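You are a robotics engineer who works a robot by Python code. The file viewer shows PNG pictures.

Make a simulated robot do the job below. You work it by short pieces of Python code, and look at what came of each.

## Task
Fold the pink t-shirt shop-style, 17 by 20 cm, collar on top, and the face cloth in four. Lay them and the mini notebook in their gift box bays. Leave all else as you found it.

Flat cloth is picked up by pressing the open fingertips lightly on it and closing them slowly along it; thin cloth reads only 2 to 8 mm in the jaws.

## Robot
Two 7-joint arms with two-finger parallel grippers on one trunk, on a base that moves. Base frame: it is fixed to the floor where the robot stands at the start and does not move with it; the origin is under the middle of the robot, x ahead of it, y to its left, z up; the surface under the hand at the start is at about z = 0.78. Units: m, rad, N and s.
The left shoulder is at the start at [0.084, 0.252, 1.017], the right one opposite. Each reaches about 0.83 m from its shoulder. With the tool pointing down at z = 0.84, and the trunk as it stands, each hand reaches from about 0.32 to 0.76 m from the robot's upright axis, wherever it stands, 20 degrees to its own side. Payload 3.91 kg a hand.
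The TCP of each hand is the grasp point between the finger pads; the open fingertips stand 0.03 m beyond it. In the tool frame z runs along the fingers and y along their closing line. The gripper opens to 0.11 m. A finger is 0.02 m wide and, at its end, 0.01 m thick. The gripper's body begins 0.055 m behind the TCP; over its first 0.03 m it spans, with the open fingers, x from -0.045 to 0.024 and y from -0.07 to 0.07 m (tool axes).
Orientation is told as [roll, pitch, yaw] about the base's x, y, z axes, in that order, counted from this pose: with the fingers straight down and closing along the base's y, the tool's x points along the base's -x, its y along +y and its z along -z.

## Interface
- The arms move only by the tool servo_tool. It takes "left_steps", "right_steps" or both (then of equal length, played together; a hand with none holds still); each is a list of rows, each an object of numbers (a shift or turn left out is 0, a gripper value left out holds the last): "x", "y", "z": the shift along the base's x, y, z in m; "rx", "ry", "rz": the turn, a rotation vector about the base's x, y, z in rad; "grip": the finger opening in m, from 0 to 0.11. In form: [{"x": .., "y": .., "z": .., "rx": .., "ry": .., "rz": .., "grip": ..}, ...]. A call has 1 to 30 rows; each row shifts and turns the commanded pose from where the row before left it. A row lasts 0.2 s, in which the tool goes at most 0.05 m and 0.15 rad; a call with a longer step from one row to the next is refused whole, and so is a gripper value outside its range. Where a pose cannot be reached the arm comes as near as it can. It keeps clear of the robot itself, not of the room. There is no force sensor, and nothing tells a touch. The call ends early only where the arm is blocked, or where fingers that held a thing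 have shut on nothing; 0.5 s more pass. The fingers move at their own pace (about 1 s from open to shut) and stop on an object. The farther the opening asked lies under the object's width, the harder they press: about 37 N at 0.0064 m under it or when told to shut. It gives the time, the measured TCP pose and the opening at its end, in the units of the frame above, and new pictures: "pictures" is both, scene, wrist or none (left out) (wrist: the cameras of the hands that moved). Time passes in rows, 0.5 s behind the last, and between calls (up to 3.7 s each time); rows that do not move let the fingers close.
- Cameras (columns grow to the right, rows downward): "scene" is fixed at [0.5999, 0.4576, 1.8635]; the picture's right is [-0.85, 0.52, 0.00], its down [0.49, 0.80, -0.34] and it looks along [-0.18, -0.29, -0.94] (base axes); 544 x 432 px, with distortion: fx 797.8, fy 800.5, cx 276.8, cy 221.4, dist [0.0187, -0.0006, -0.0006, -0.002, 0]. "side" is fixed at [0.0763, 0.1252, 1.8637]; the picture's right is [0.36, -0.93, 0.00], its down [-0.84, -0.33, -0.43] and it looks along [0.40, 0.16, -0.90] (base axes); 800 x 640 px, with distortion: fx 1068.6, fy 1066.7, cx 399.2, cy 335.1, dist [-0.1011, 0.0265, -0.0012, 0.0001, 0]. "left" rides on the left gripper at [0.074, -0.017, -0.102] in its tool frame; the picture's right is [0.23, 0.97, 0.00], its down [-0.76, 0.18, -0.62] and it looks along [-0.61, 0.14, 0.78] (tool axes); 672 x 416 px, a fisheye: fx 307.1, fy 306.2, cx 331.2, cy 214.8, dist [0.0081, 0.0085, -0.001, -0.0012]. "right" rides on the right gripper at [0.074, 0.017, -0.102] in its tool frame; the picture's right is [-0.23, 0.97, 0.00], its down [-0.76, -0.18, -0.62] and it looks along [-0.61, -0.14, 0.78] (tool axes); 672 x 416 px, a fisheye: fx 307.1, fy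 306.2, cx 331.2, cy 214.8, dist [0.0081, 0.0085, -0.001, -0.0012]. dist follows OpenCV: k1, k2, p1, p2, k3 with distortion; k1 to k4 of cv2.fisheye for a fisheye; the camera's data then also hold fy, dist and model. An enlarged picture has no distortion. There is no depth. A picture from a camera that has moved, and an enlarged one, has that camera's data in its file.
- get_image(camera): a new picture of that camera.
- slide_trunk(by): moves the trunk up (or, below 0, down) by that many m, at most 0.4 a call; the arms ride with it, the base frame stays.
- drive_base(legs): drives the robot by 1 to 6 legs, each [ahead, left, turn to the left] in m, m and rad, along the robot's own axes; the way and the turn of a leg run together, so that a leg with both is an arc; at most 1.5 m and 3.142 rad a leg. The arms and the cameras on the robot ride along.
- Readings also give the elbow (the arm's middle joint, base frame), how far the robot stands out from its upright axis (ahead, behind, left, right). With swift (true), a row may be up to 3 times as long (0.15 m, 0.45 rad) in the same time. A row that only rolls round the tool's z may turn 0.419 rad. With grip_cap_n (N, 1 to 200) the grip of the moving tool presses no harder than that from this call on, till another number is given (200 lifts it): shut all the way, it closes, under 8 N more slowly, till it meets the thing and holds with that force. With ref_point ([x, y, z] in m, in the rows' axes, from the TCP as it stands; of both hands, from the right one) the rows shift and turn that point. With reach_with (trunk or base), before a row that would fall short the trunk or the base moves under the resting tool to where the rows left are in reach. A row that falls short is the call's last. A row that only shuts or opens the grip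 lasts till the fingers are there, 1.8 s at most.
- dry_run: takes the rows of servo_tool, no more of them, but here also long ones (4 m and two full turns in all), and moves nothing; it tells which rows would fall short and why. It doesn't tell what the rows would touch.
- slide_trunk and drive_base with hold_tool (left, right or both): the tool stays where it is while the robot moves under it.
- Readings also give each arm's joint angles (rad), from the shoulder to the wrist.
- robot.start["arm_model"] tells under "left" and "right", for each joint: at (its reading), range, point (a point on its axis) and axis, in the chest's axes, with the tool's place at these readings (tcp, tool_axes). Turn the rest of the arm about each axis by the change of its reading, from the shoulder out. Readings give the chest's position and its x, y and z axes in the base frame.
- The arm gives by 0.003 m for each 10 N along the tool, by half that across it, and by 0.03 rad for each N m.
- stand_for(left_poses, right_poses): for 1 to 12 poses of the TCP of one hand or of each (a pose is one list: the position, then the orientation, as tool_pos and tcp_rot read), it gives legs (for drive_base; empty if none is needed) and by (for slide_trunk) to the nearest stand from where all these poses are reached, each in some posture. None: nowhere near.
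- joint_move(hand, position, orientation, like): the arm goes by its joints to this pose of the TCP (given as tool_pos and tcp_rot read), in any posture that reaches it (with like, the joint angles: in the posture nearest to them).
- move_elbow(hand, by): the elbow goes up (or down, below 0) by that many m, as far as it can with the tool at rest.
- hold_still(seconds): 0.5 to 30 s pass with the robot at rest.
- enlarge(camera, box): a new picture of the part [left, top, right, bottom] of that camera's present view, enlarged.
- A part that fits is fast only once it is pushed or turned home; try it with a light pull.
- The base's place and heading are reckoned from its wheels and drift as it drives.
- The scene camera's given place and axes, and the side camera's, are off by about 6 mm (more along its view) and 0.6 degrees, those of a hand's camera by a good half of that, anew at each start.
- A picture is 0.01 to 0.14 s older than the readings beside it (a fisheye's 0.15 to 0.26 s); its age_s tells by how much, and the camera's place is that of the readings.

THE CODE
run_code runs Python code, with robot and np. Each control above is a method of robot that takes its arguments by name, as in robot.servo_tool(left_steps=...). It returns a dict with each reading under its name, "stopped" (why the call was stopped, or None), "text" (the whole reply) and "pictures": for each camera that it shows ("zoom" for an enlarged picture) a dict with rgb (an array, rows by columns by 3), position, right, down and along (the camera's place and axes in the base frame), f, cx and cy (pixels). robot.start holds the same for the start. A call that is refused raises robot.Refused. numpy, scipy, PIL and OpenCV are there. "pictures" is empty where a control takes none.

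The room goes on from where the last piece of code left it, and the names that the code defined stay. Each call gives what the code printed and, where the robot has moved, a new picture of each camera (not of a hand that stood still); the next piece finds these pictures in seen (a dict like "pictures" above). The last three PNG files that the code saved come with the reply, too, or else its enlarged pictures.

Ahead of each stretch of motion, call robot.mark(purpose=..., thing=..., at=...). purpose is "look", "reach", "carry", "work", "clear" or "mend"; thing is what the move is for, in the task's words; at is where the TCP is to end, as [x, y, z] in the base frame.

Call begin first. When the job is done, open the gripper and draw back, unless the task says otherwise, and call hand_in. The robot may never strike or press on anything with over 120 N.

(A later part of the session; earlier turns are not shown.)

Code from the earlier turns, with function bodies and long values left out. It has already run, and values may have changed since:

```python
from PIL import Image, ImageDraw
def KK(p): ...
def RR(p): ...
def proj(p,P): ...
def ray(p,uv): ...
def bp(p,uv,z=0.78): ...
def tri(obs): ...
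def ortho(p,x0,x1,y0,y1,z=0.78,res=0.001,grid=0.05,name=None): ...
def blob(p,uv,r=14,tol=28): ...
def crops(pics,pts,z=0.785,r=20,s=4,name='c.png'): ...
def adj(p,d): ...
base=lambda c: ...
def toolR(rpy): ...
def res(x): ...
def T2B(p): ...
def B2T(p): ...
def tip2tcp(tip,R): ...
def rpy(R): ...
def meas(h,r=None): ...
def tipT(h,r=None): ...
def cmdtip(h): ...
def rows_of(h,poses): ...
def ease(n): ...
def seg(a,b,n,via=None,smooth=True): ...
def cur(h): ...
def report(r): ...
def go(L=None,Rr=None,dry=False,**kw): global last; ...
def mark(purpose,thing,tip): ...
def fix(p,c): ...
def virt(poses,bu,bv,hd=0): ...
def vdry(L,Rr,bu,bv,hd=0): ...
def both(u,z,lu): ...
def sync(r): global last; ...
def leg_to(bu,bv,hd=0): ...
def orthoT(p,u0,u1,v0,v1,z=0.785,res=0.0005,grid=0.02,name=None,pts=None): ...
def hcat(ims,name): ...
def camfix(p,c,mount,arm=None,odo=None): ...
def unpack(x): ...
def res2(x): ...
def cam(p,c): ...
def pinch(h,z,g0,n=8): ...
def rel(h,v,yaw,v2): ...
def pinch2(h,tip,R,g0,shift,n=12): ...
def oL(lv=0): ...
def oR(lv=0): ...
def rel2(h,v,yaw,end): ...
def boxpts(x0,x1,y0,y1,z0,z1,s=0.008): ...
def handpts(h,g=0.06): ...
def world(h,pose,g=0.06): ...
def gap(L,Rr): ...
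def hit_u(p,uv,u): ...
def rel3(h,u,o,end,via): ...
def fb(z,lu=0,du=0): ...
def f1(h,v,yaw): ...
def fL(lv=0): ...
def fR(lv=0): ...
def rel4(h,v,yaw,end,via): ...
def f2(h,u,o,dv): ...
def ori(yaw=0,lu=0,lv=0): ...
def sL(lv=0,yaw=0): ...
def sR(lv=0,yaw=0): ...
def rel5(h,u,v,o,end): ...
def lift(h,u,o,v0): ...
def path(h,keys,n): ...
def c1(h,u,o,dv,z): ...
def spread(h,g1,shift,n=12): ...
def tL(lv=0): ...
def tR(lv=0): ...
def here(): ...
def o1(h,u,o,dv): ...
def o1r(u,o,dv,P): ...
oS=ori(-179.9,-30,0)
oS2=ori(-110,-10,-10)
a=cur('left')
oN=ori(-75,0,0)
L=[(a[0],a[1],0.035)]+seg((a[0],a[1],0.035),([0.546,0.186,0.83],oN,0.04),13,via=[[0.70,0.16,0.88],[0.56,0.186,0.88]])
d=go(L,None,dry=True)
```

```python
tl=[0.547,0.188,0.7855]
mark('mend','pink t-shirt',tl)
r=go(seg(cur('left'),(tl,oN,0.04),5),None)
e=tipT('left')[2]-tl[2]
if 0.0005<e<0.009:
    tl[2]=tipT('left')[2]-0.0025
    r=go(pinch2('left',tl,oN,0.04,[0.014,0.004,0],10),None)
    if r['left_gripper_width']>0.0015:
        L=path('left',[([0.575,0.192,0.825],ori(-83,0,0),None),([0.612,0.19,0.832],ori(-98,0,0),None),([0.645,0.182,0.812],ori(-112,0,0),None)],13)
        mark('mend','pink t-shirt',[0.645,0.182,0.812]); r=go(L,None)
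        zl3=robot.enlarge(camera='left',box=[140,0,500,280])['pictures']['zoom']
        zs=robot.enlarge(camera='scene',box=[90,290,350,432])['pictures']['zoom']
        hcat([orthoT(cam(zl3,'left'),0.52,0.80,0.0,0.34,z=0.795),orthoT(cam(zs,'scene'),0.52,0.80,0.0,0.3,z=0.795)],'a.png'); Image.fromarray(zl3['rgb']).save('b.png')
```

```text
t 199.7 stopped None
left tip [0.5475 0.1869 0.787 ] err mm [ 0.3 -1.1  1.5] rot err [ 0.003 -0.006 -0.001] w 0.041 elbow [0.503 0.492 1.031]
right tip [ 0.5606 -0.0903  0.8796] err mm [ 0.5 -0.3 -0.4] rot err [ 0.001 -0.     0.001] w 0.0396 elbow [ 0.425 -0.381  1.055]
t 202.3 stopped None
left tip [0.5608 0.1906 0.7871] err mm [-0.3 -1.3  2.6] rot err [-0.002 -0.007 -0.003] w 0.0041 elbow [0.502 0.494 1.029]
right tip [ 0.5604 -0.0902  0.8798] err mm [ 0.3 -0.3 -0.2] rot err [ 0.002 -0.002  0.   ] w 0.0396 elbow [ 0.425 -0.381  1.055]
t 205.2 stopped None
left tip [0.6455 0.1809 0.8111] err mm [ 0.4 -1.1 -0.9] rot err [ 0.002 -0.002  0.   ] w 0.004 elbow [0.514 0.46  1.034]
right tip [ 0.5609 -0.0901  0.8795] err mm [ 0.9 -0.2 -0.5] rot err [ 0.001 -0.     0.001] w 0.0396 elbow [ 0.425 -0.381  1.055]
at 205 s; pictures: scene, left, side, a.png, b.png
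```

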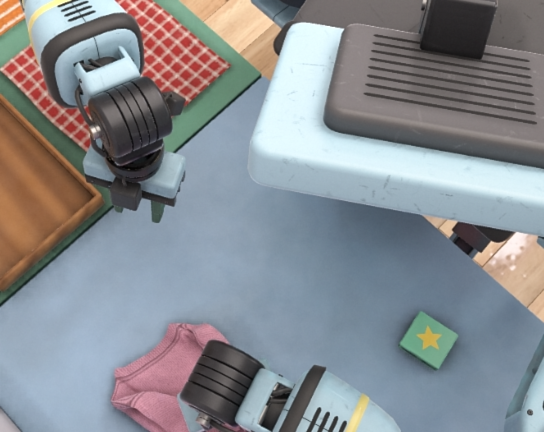

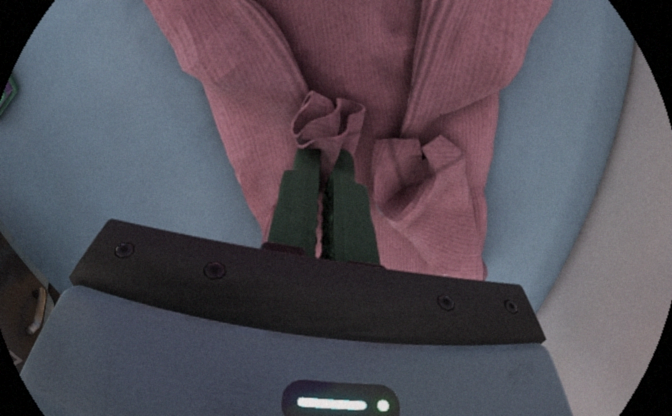

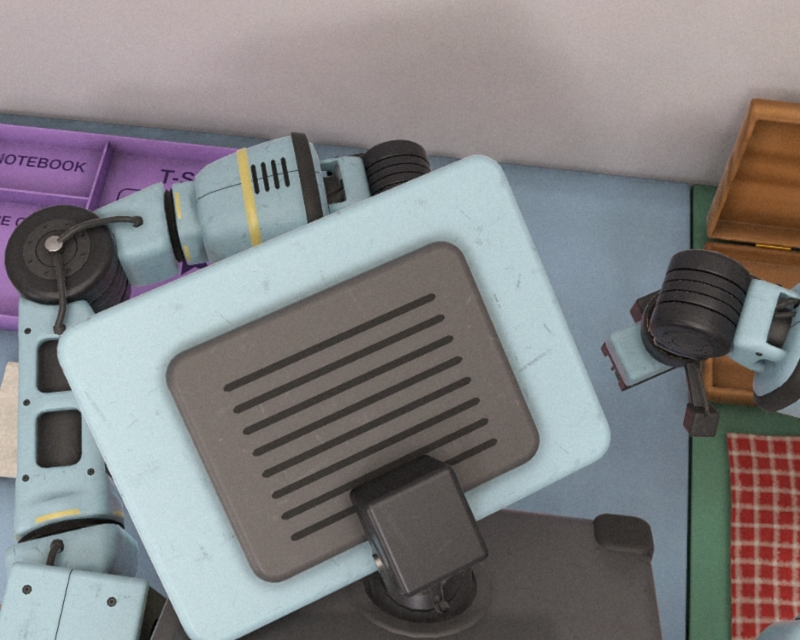

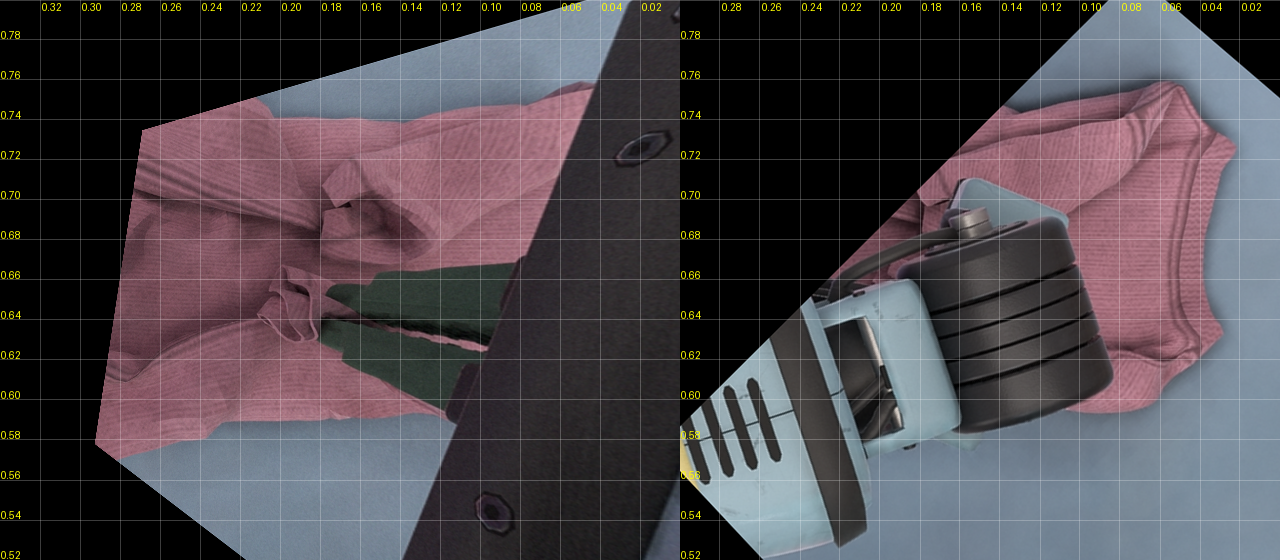

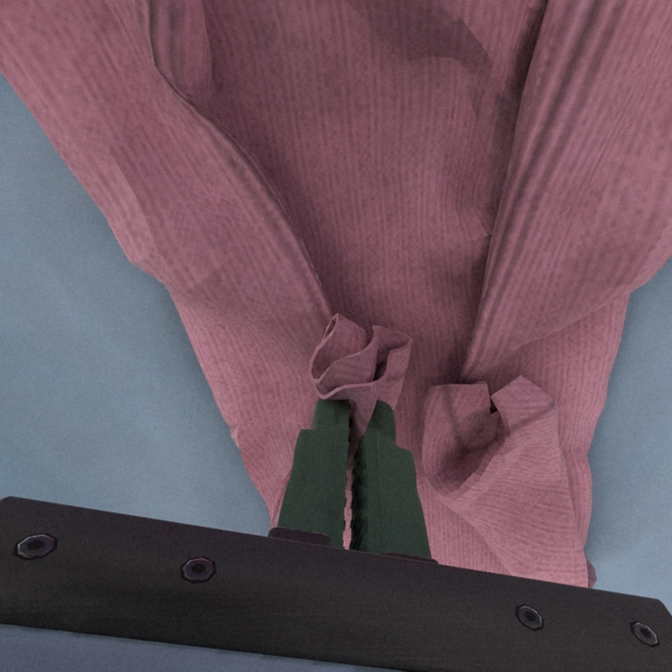

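```python
a=cur('left'); oH=ori(-90,0,0)
L=[(a[0],a[1],0.035)]+seg((a[0],a[1],0.035),([0.674,0.385,0.865],oH,0.036),13,via=[[0.645,0.18,0.885],[0.67,0.32,0.90]])
d=go(L,None,dry=True)
if 'every row' in d['text']:
    mark('mend','pink t-shirt',[0.674,0.385,0.865]); r=go(L,None)
    zl3=robot.enlarge(camera='left',box=[140,20,540,300])['pictures']['zoom']
    zs=robot.enlarge(camera='scene',box=[90,290,350,432])['pictures']['zoom']
    zsd=robot.enlarge(camera='side',box=[130,140,350,320])['pictures']['zoom']
    hcat([orthoT(cam(zl3,'left'),0.54,0.83,0.26,0.50,z=0.792),orthoT(cam(zs,'scene'),0.54,0.83,0.0,0.3,z=0.795)],'a.png'); Image.fromarray(zl3['rgb']).save('b.png'); Image.fromarray(zsd['rgb']).save('c.png')
```

```text
[(np.float64(0.026), np.float64(0.037))] every row is in reach
t 208.7 stopped None
left tip [0.6751 0.3852 0.8643] err mm [ 1.1  0.3 -0.7] rot err [-0.003  0.001  0.   ] w 0.035 elbow [0.442 0.586 1.05 ]
right tip [ 0.5608 -0.0899  0.8797] err mm [ 0.8  0.  -0.3] rot err [ 0.001 -0.     0.001] w 0.0396 elbow [ 0.426 -0.381  1.057]
at 209 s; pictures: scene, left, side, a.png, b.png, c.png
```

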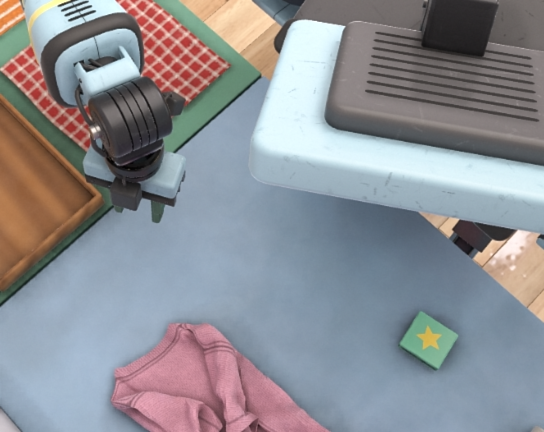

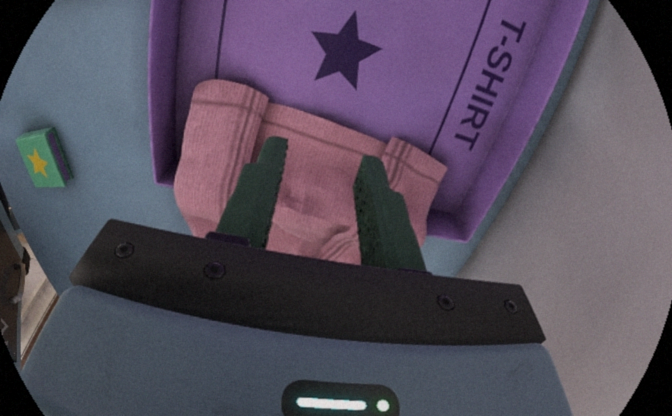

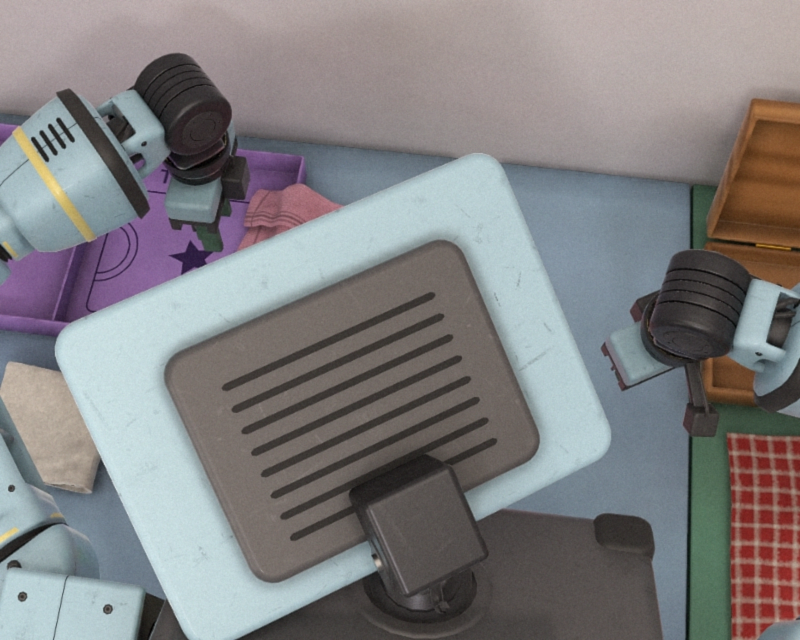

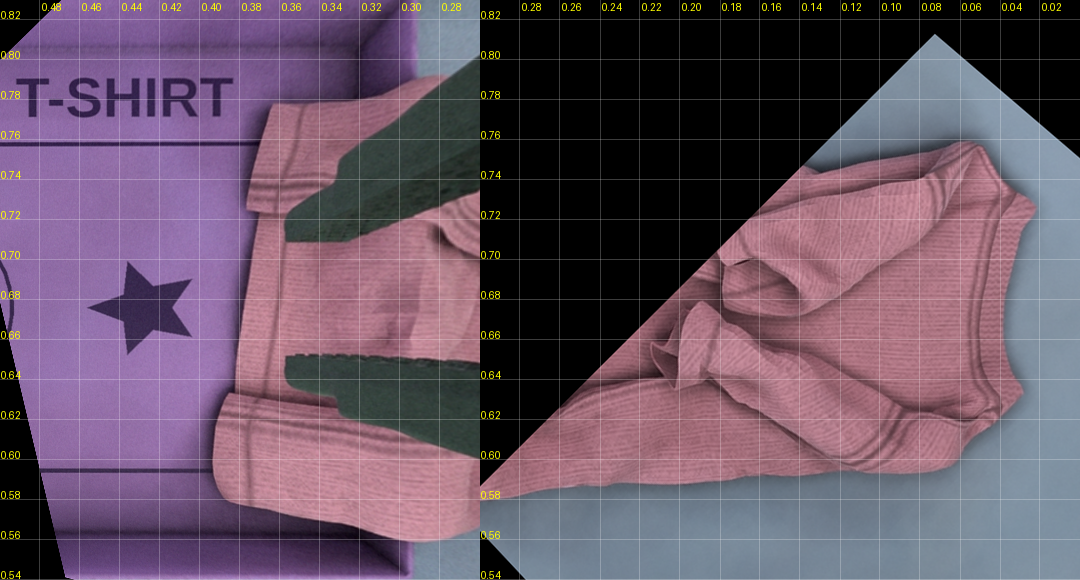

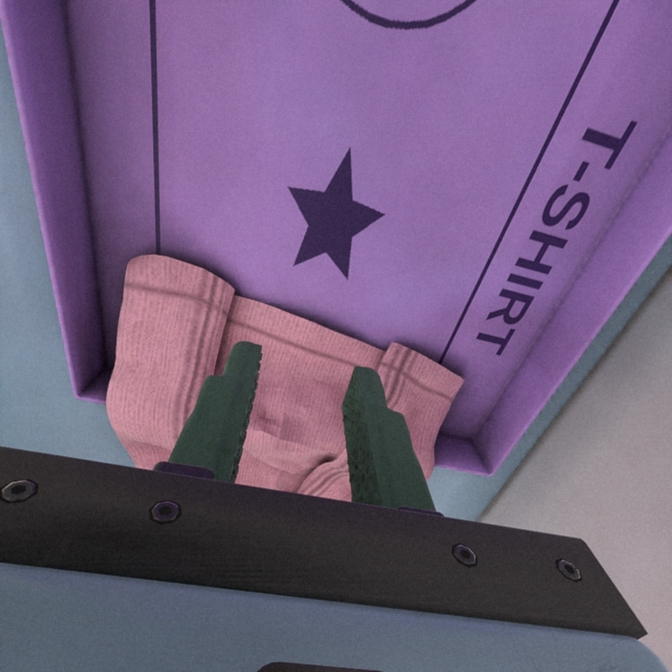

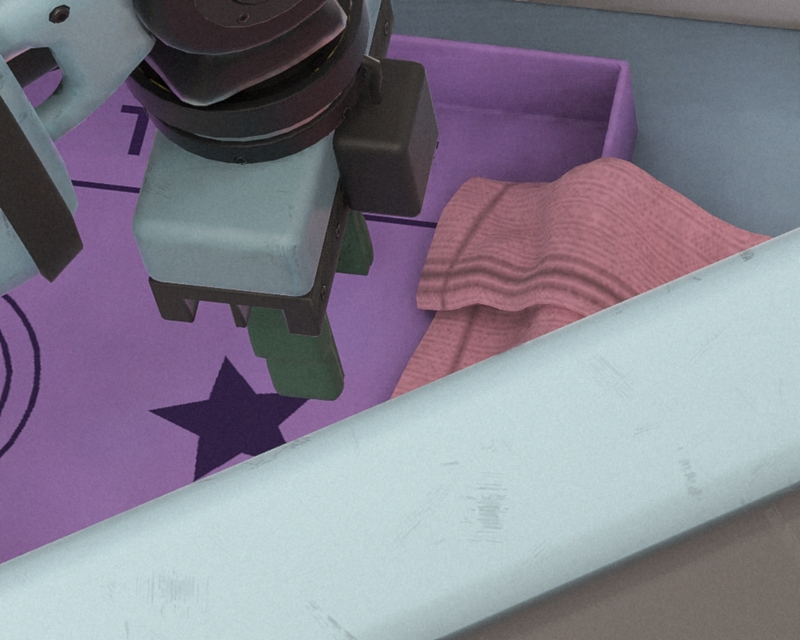

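```python
tl=[0.678,0.360,0.7885]
mark('mend','pink t-shirt',tl)
r=go(seg(cur('left'),(tl,oH,0.036),8,via=[[0.678,0.362,0.82]]),None)
e=tipT('left')[2]-tl[2]
if 0.0005<e<0.008:
    tl[2]=tipT('left')[2]-0.002
    r=go(pinch2('left',tl,oH,0.036,[0,0.002,0],9),None)
    if r['left_gripper_width']>0.0015:
        oH2=ori(-86,0,8)
        L=path('left',[([0.678,0.385,0.825],oH,None),([0.677,0.44,0.835],ori(-88,0,4),None),([0.676,0.48,0.815],oH2,None),([0.676,0.497,0.796],oH2,None)],17)
        mark('mend','pink t-shirt',[0.676,0.497,0.796]); r=go(L,None)
        zl3=robot.enlarge(camera='left',box=[140,20,540,300])['pictures']['zoom']
        zsd=robot.enlarge(camera='side',box=[60,130,400,380])['pictures']['zoom']
        zs=robot.enlarge(camera='scene',box=[130,290,390,432])['pictures']['zoom']
        hcat([orthoT(cam(zl3,'left'),0.54,0.83,0.36,0.60,z=0.795),orthoT(cam(zs,'scene'),0.54,0.83,0.08,0.34,z=0.795)],'a.png'); Image.fromarray(zl3['rgb']).save('b.png'); Image.fromarray(zsd['rgb']).save('c.png')
```

```text
t 210.5 stopped None
left tip [0.6787 0.3599 0.7911] err mm [ 0.7 -0.1  2.6] rot err [ 0.001 -0.003  0.   ] w 0.035 elbow [0.455 0.573 1.021]
right tip [ 0.5602 -0.09    0.8799] err mm [ 0.2 -0.  -0.1] rot err [ 0.002 -0.001  0.001] w 0.0396 elbow [ 0.425 -0.381  1.055]
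t 213.8 stopped None
left tip [0.6787 0.3604 0.7912] err mm [ 0.5 -1.5  2.1] rot err [-0.    -0.007 -0.002] w 0.0033 elbow [0.455 0.574 1.02 ]
right tip [ 0.5605 -0.0903  0.8797] err mm [ 0.4 -0.4 -0.3] rot err [ 0.002 -0.001  0.001] w 0.0396 elbow [ 0.425 -0.381  1.055]
t 217.8 stopped None
left tip [0.676  0.4964 0.7951] err mm [ 0.1 -0.6 -0.9] rot err [ 0.001  0.001 -0.001] w 0.0033 elbow [0.388 0.637 1.016]
right tip [ 0.5608 -0.0901  0.8796] err mm [ 0.8 -0.2 -0.4] rot err [ 0.001 -0.     0.001] w 0.0396 elbow [ 0.425 -0.381  1.055]
at 218 s; pictures: scene, left, side, a.png, b.png, c.png
```

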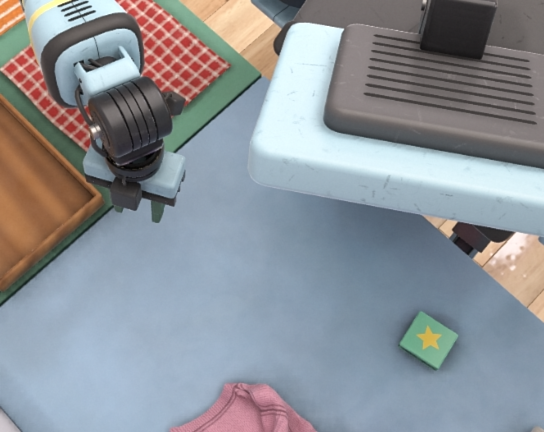

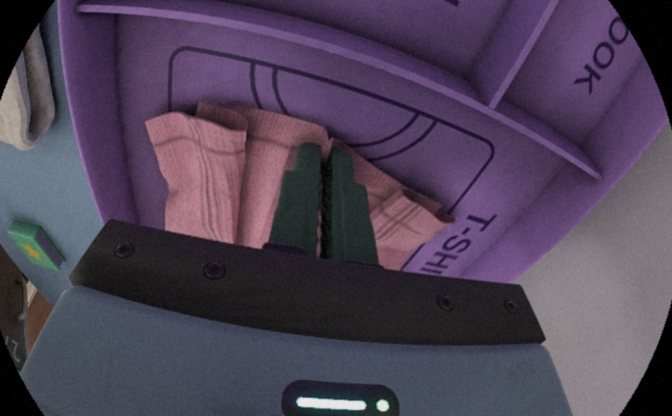

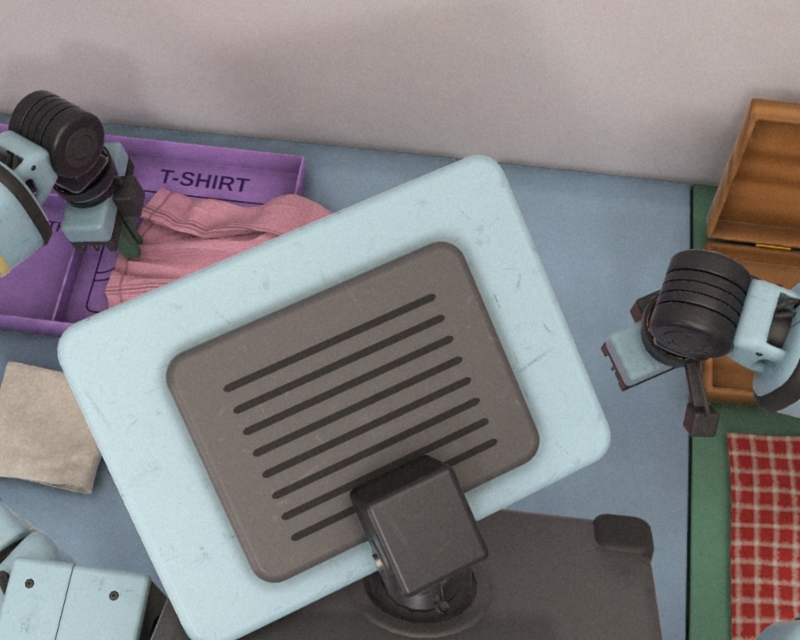

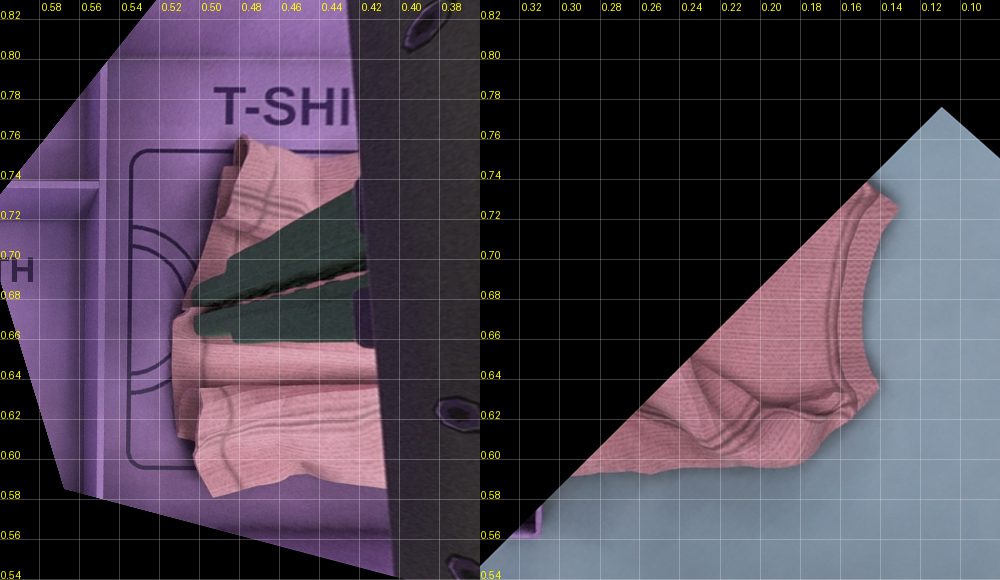

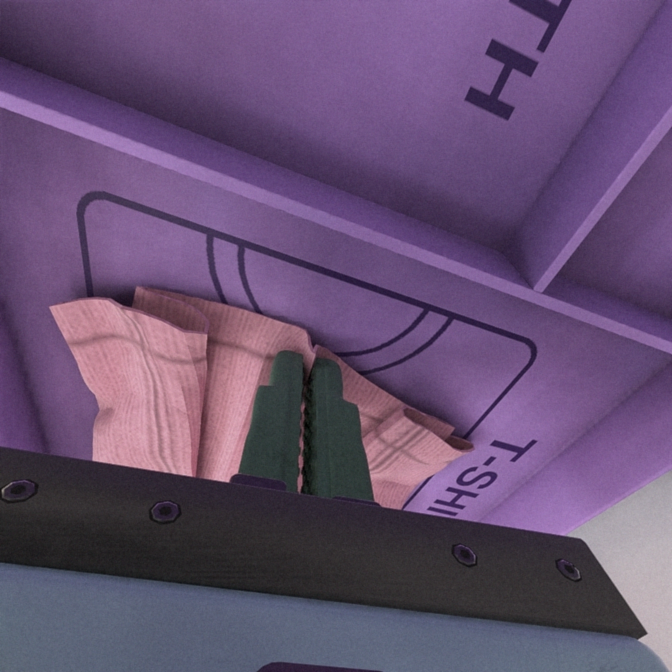

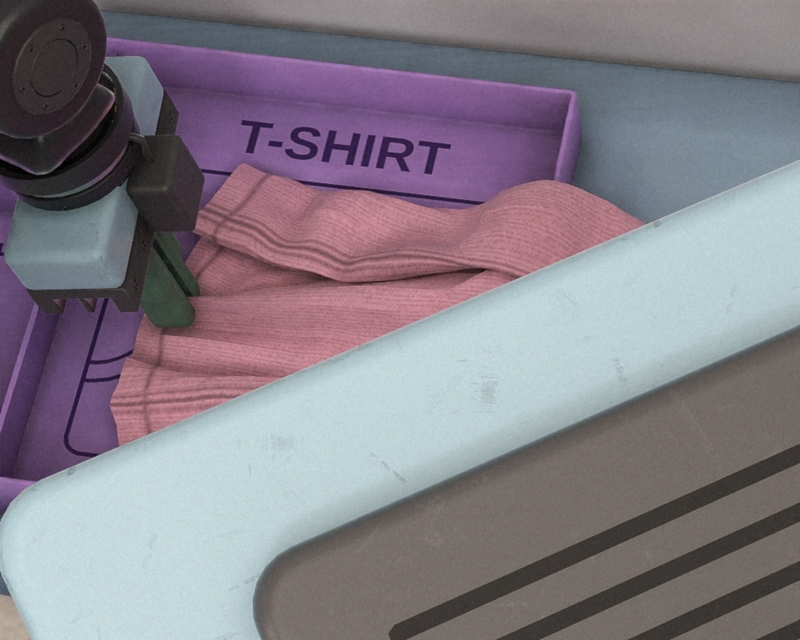

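```python
UL,UR=0.741,0.613
def chk(bv,ks,bu=0.113):
    Ls=[([UL,v+0.005,z],tL(a),None) for v,z,a in ks]; Rs=[([UR,v,z],tR(a),None) for v,z,a in ks]
    return vdry(Ls,Rs,bu,bv,0)[:230]
for bv in (0.113,0.15,0.17):
    print(bv,chk(bv,[(0.18,0.86,-8),(0.18,0.79,-8),(0.2,0.79,-8),(bv+0.11,0.92,-3)]))
for bv in (0.33,0.35,0.37):
    print(bv,chk(bv,[(bv+0.09,0.92,0),(0.477,0.825,4),(0.50,0.85,0)]))
```

```text
0.113 every row is in reach
0.15 every row is in reach
0.17 every row is in reach
0.33 right hand would fall short: row 3 (row 3: the arm would meet the robot's body; short by 0.031 m and 0.07 rad; the last pose is in reach with the trunk moved by 0.1 m; with reach_with the robot looks for a place from which the row
0.35 every row is in reach
0.37 every row is in reach
at 218 s; pictures: scene, side
```

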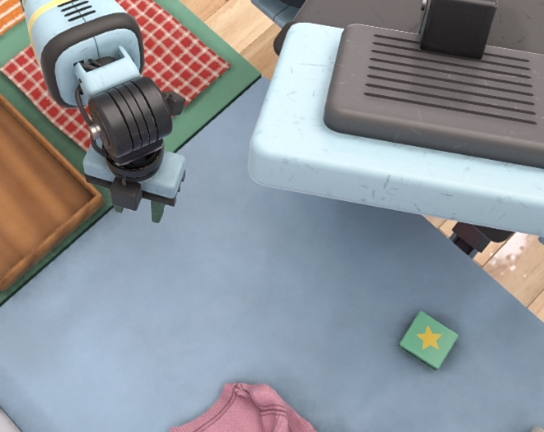

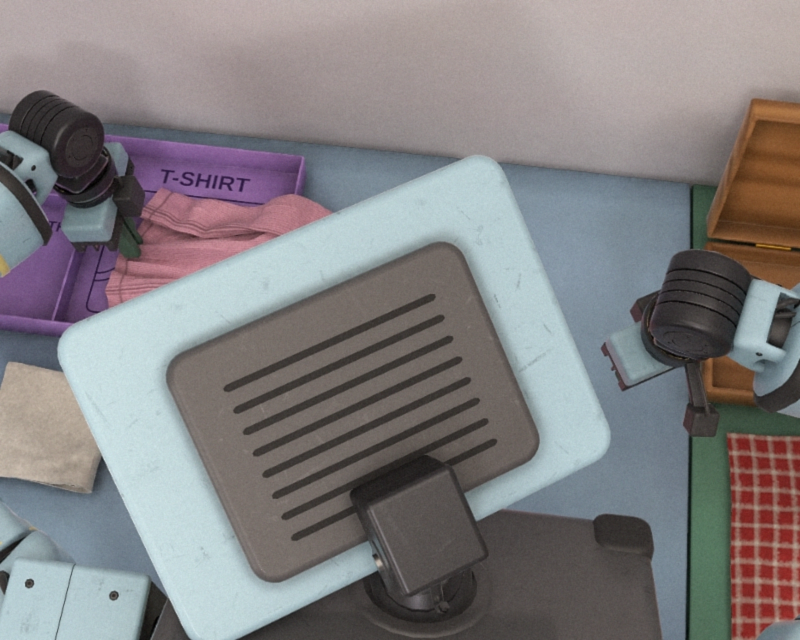

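```python
a=cur('left'); t=a[0]+[0,0,-0.002]
L=[(t,a[1],0.016),(t,a[1],0.016)]+seg((t,a[1],0.016),([0.676,0.495,0.86],a[1],0.02),5)
L2=seg(L[-1],([UL,0.125,0.86],tL(-8),0.045),20,via=[[0.676,0.47,0.92],[0.72,0.2,0.92]])
R2=seg(cur('right'),([UR,0.12,0.86],tR(-8),0.045),20,via=[[0.55,-0.07,0.88],[0.57,0.05,0.88]])
g=gap(L2,R2); print(g,'wall',0.86-max(world('left',p)[:,0].max() for p in L2))
mark('clear','pink t-shirt',[0.676,0.495,0.86]); r=go(L,None)
d=go(L2,R2,dry=True)
if 'every row' in d['text'] and g.min()>0.015:
    mark('mend','pink t-shirt',[UL,0.185,0.86]); r=go(L2,R2)
    r=robot.drive_base(legs=[leg_to(0.113,0.17)]); sync(r); print(r['stopped'],here()); report(r)
    zl3=robot.enlarge(camera='left',box=[130,0,460,260])['pictures']['zoom']; zr3=robot.enlarge(camera='right',box=[210,0,540,260])['pictures']['zoom']
    hcat([orthoT(cam(zl3,'left'),0.56,0.80,0.10,0.34,z=0.795,res=0.0004,grid=0.01),orthoT(cam(zr3,'right'),0.56,0.80,0.10,0.34,z=0.795,res=0.0004,grid=0.01)],'a.png')
```

```text
[0.44  0.436 0.429 0.416 0.396 0.368 0.334 0.295 0.253 0.211 0.171 0.135
 0.104 0.081 0.063 0.051 0.044 0.041 0.039 0.039] wall 0.016013036666237768
t 219.6 stopped None
left tip [0.6759 0.4944 0.8586] err mm [-0.1 -0.6 -1.4] rot err [-0.001 -0.    -0.001] w 0.0192 elbow [0.39  0.634 1.039]
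right tip [ 0.5608 -0.0901  0.8796] err mm [ 0.8 -0.2 -0.4] rot err [ 0.001 -0.     0.001] w 0.0396 elbow [ 0.425 -0.381  1.055]
[(np.float64(0.031), np.float64(0.103)), (np.float64(0.016), np.float64(0.036))] every row is in reach
t 224.4 stopped None
left tip [0.7409 0.1243 0.8589] err mm [-0.1 -0.6 -1.1] rot err [-0.004  0.001  0.001] w 0.0433 elbow [0.52  0.296 1.054]
right tip [0.6132 0.1197 0.8595] err mm [ 0.2 -0.3 -0.5] rot err [-0.     0.    -0.004] w 0.0445 elbow [ 0.521 -0.216  1.049]
None (np.float64(0.10836236141147283), np.float64(0.17276356279415325), np.float64(-0.19278759393873576))
t 225.8 stopped None
left tip [0.7405 0.1805 0.8591] err mm [0. 0. 0.] rot err [0. 0. 0.] w 0.0433 elbow [0.521 0.353 1.054]
right tip [0.6127 0.1764 0.8596] err mm [0. 0. 0.] rot err [0. 0. 0.] w 0.0445 elbow [ 0.518 -0.158  1.049]
at 226 s; pictures: scene, right, left, side, a.png
```

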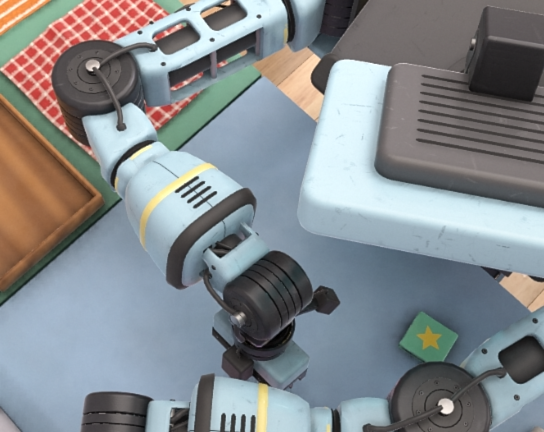

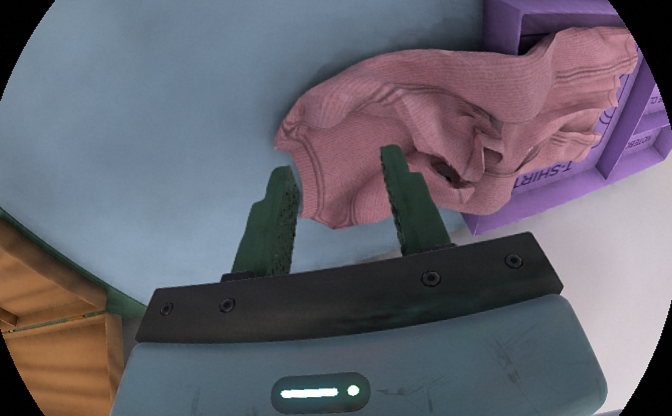

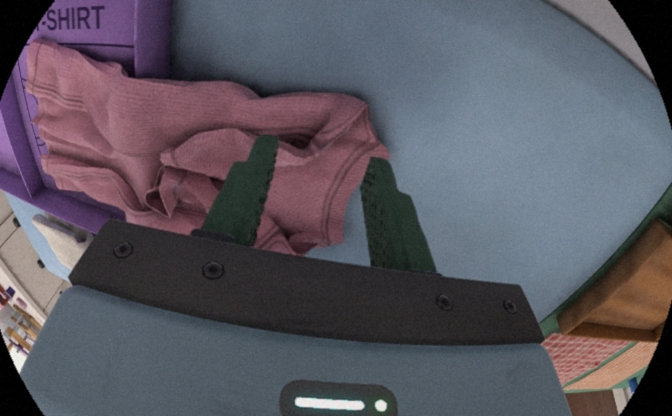

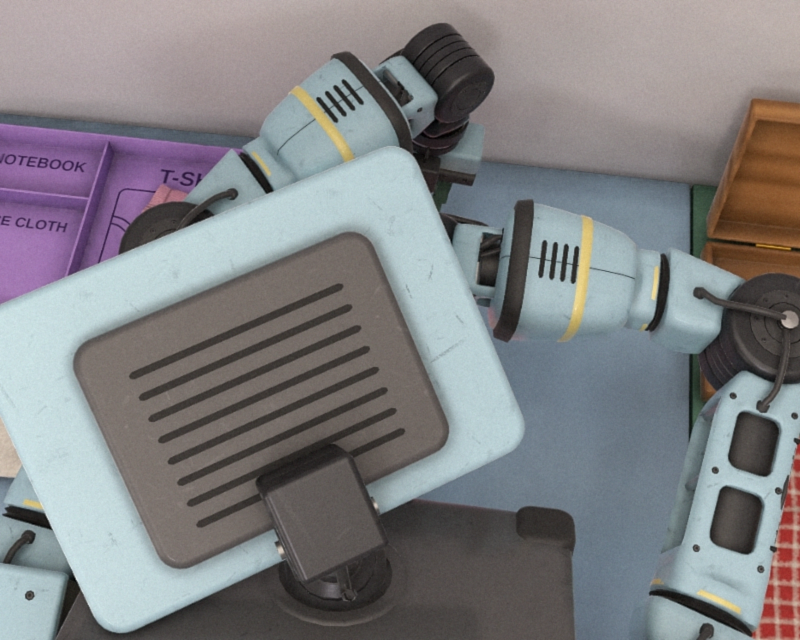

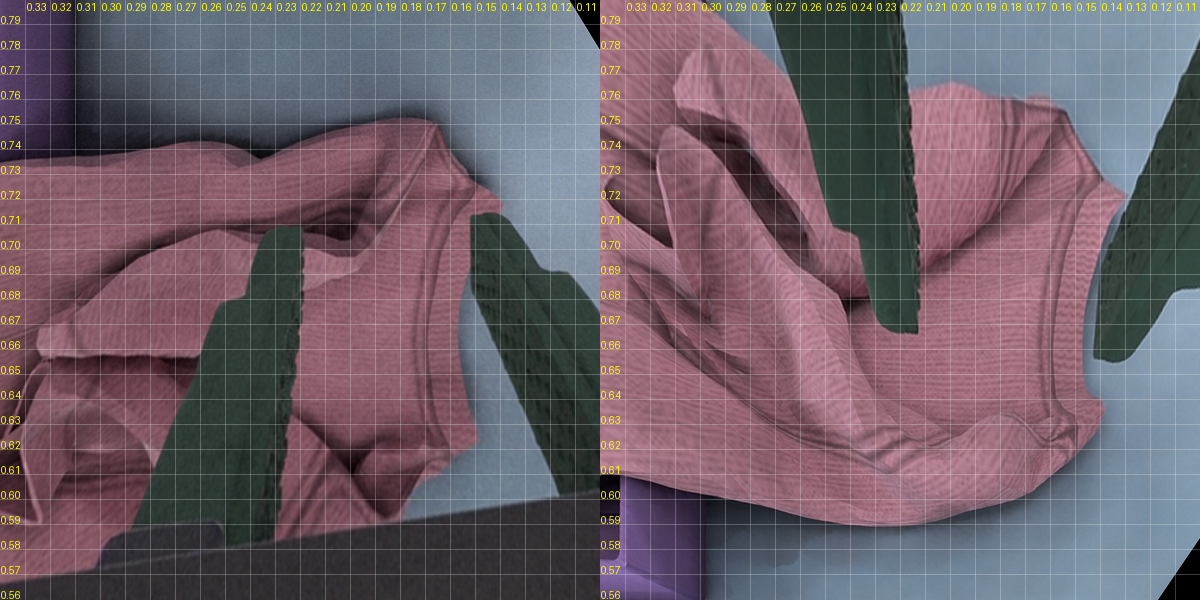

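```python
UL,UR=0.735,0.612
tl=[UL,0.182,0.7868]; tr=[UR,0.186,0.7875]
L=seg(cur('left'),(tl,tL(-5),0.042),8); Rr=seg(cur('right'),(tr,tR(-5),0.042),8,via=[[UR,0.186,0.83]])
print(gap(L,Rr).min()); d=go(L,Rr,dry=True)
if 'every row' in d['text']:
    mark('mend','pink t-shirt',tl); r=go(L,Rr)
    eL=tipT('left')[2]-tl[2]; eR=tipT('right')[2]-tr[2]
    if 0.001<eL<0.008 and 0.001<eR<0.008:
        tl[2]=tipT('left')[2]-0.003; tr[2]=tipT('right')[2]-0.003
        r=go(pinch2('left',tl,tL(-5),0.042,[0,0.017,0],11),pinch2('right',tr,tR(-5),0.042,[0,0.017,0],11))
    za=robot.enlarge(camera='right',box=[220,50,460,250]); zb=robot.enlarge(camera='left',box=[200,30,450,240])
```

```text
0.034
[(np.float64(0.011), np.float64(0.008)), (np.float64(0.012), np.float64(0.009))] every row is in reach
t 228.3 stopped None
left tip [0.7351 0.1824 0.7893] err mm [0.1 0.4 2.6] rot err [-0.001 -0.002  0.001] w 0.0421 elbow [0.527 0.381 1.013]
right tip [0.6116 0.1872 0.7894] err mm [-0.4  1.2  1.9] rot err [ 0.    -0.001 -0.001] w 0.0416 elbow [ 0.524 -0.138  1.016]
t 230.9 stopped None
left tip [0.734  0.1986 0.7897] err mm [-1.2 -0.4  3.4] rot err [ 0.001 -0.005  0.003] w 0.0047 elbow [0.53  0.4   1.017]
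right tip [0.6112 0.2037 0.7901] err mm [-1.   0.7  3.7] rot err [ 0.002 -0.008 -0.001] w 0.0044 elbow [ 0.526 -0.121  1.016]
at 231 s; pictures: scene, right, left, side, 290_zoom.png, 291_zoom.png
```

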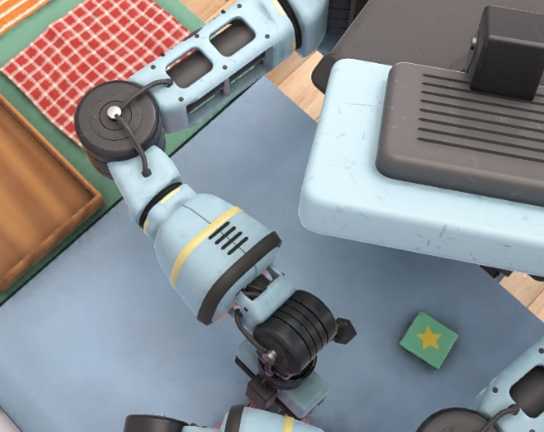

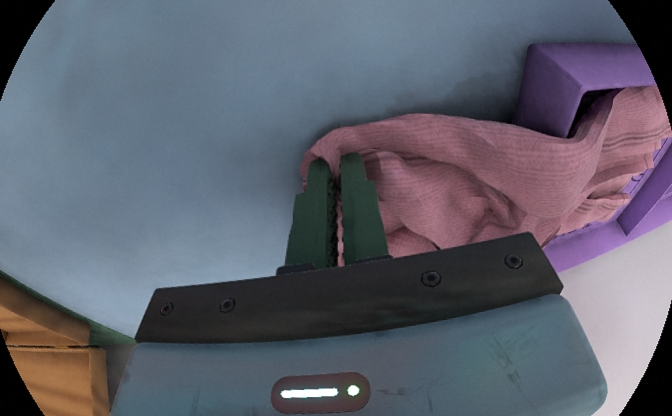

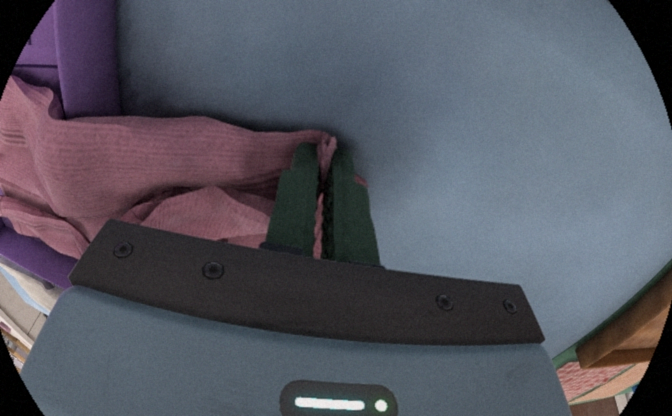

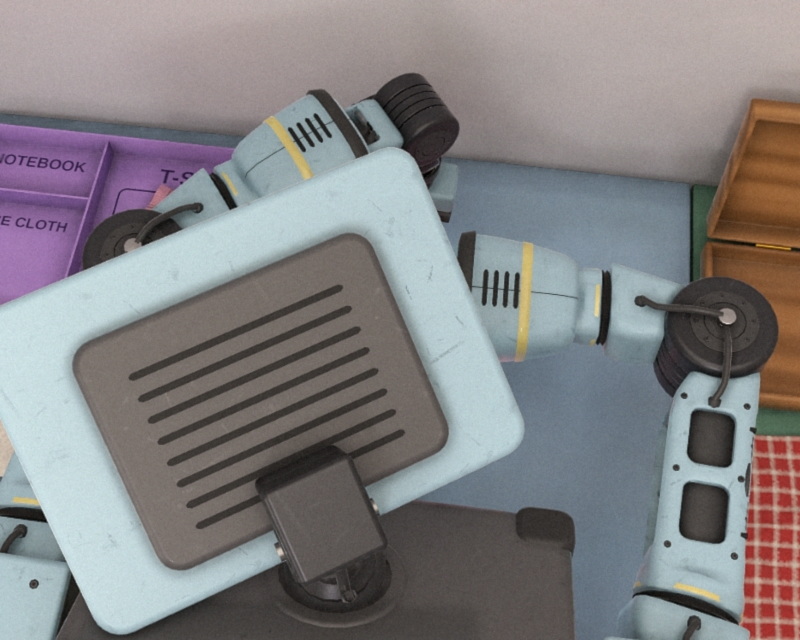

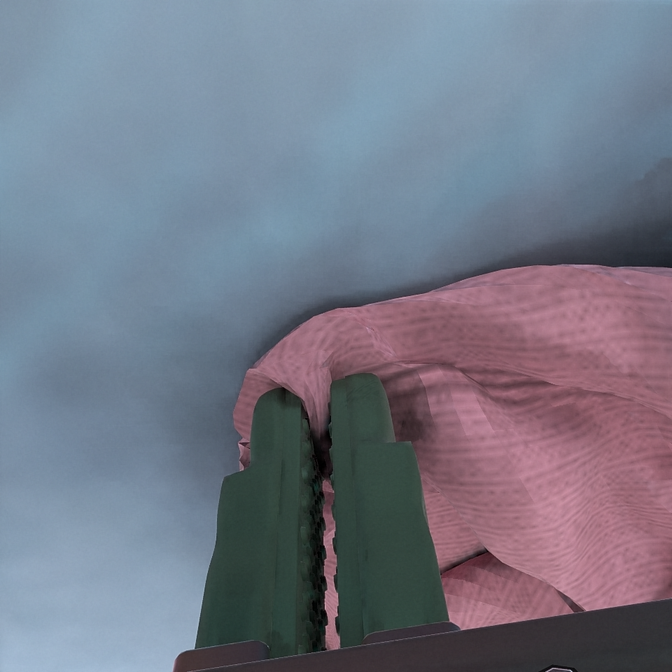

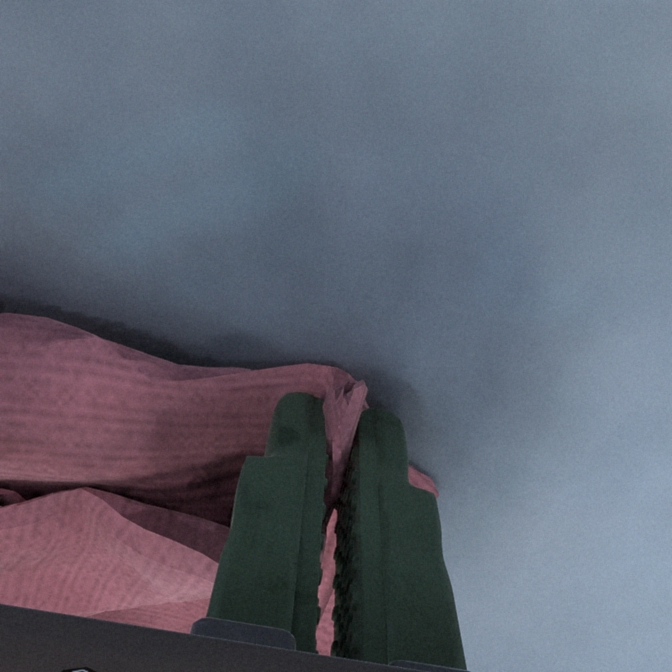

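```python
import inspect
print(tipT('left'), tipT('right'), here())
```

```text
[0.73397282 0.19856474 0.78974647] [0.61121186 0.20372151 0.79013769] (np.float64(0.10833570794534578), np.float64(0.1730786653056371), np.float64(-0.19278759393873576))
at 231 s; pictures: none, as the robot has not moved
```

```python
P={}
for c in ['scene','side','left','right']:
    r=robot.get_image(camera=c); P[c]=r['pictures'][c]
a=orthoT(cam(P['side'],'side'),0.33,0.86,0.10,0.76,z=0.79,res=0.0008,name='o_side.png')
b=orthoT(cam(P['scene'],'scene'),0.33,0.86,0.10,0.76,z=0.79,res=0.0008,name='o_scene.png')
hcat([Image.fromarray(P['left']['rgb']),Image.fromarray(P['right']['rgb'])],'hands.png')
```

```text
at 231 s; pictures: o_side.png, o_scene.png, hands.png
```

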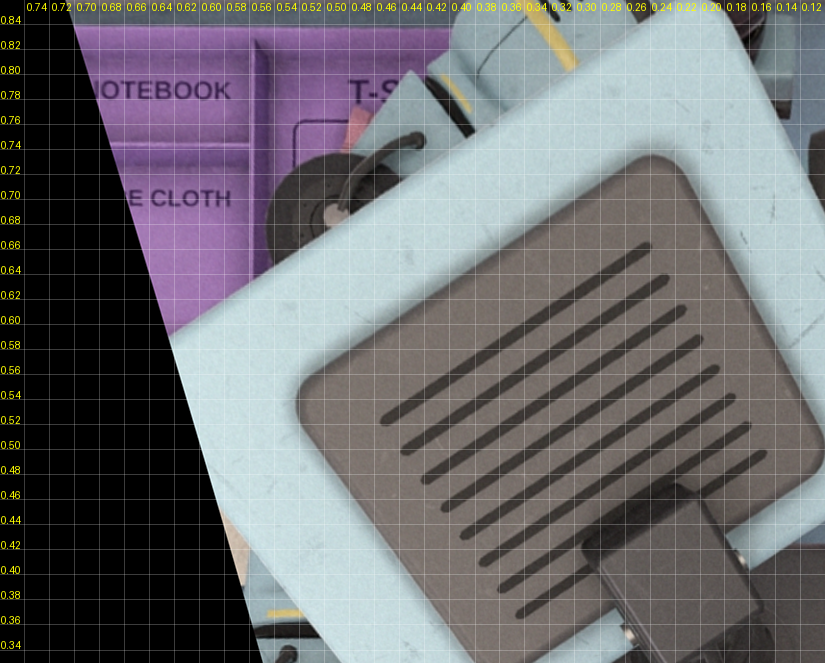

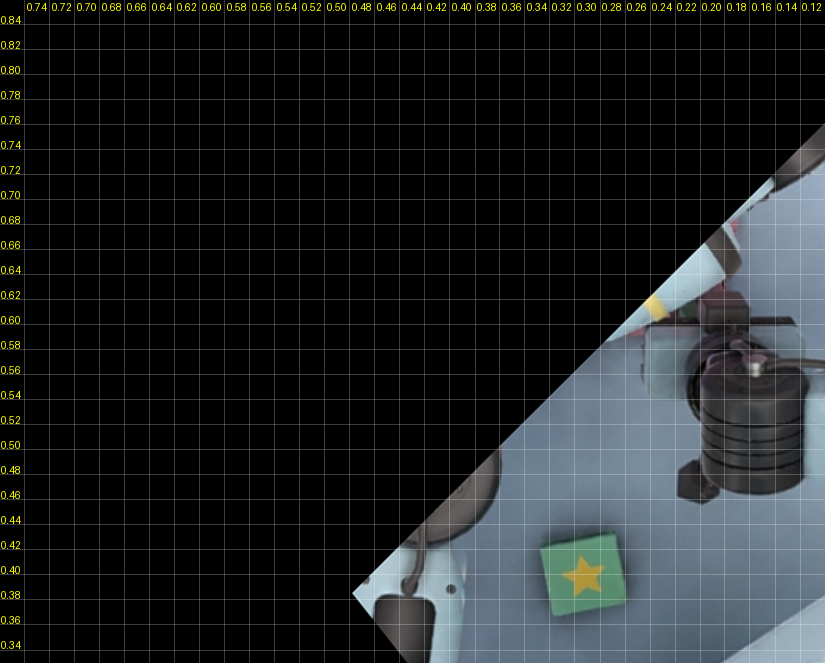

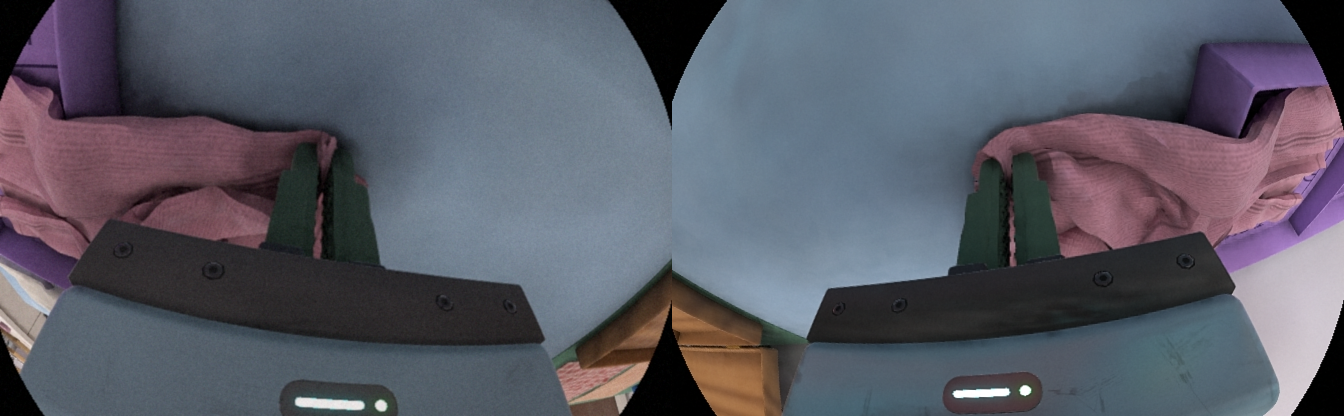

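```python
L=seg(cur('left'),([UL,0.262,0.925],tL(0),None),9,via=[[UL,0.205,0.87]])
Rr=seg(cur('right'),([UR,0.256,0.925],tR(0),None),9,via=[[UR,0.208,0.87]])
d=go(L,Rr,dry=True); print(gap(L,Rr)); print(max(world('left',p)[:,0].max() for p in L))
```

```text
[(np.float64(0.021), np.float64(0.012)), (np.float64(0.021), np.float64(0.012))] every row is in reach
[0.034 0.034 0.034 0.034 0.034 0.034 0.034 0.034 0.034]
0.8379869633337622
at 231 s; pictures: scene, side
```

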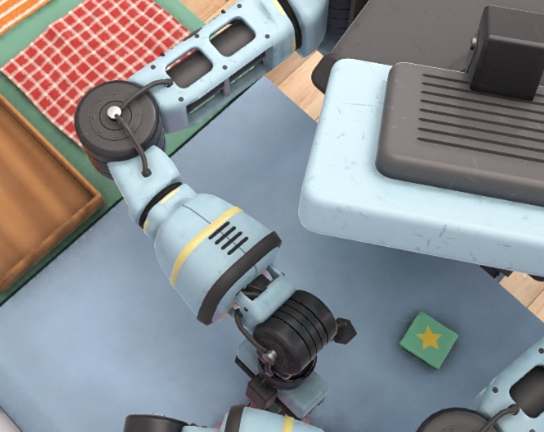

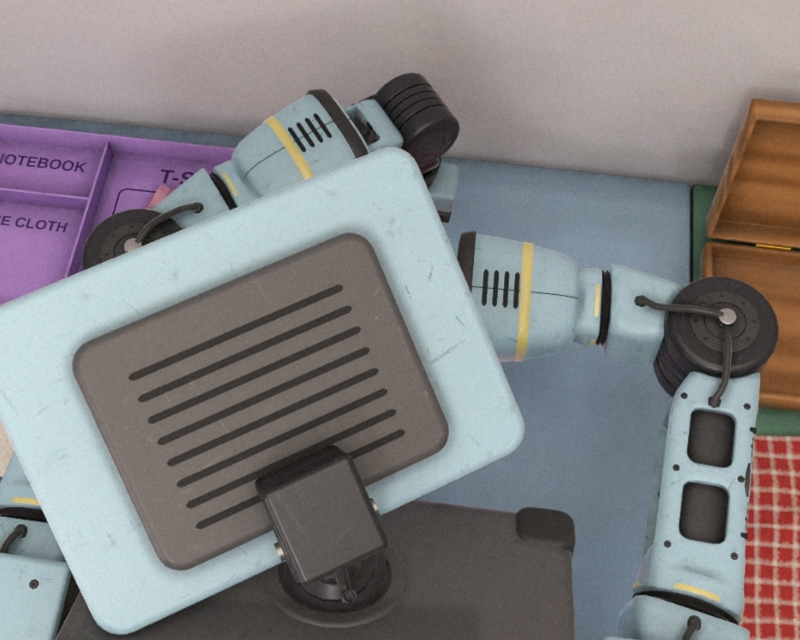

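```python
mark('work','pink t-shirt',[0.673,0.26,0.925])
r=go(L,Rr)
```

```text
t 233.4 stopped None
left tip [0.7345 0.2629 0.9252] err mm [-0.6  0.8  0.2] rot err [ 0.003 -0.003  0.   ] w 0.0045 elbow [0.521 0.465 1.081]
right tip [0.6114 0.2567 0.9253] err mm [-0.6  0.8  0.3] rot err [-0.003 -0.     0.001] w 0.0042 elbow [ 0.517 -0.047  1.094]
at 233 s; pictures: scene, right, left, side
```

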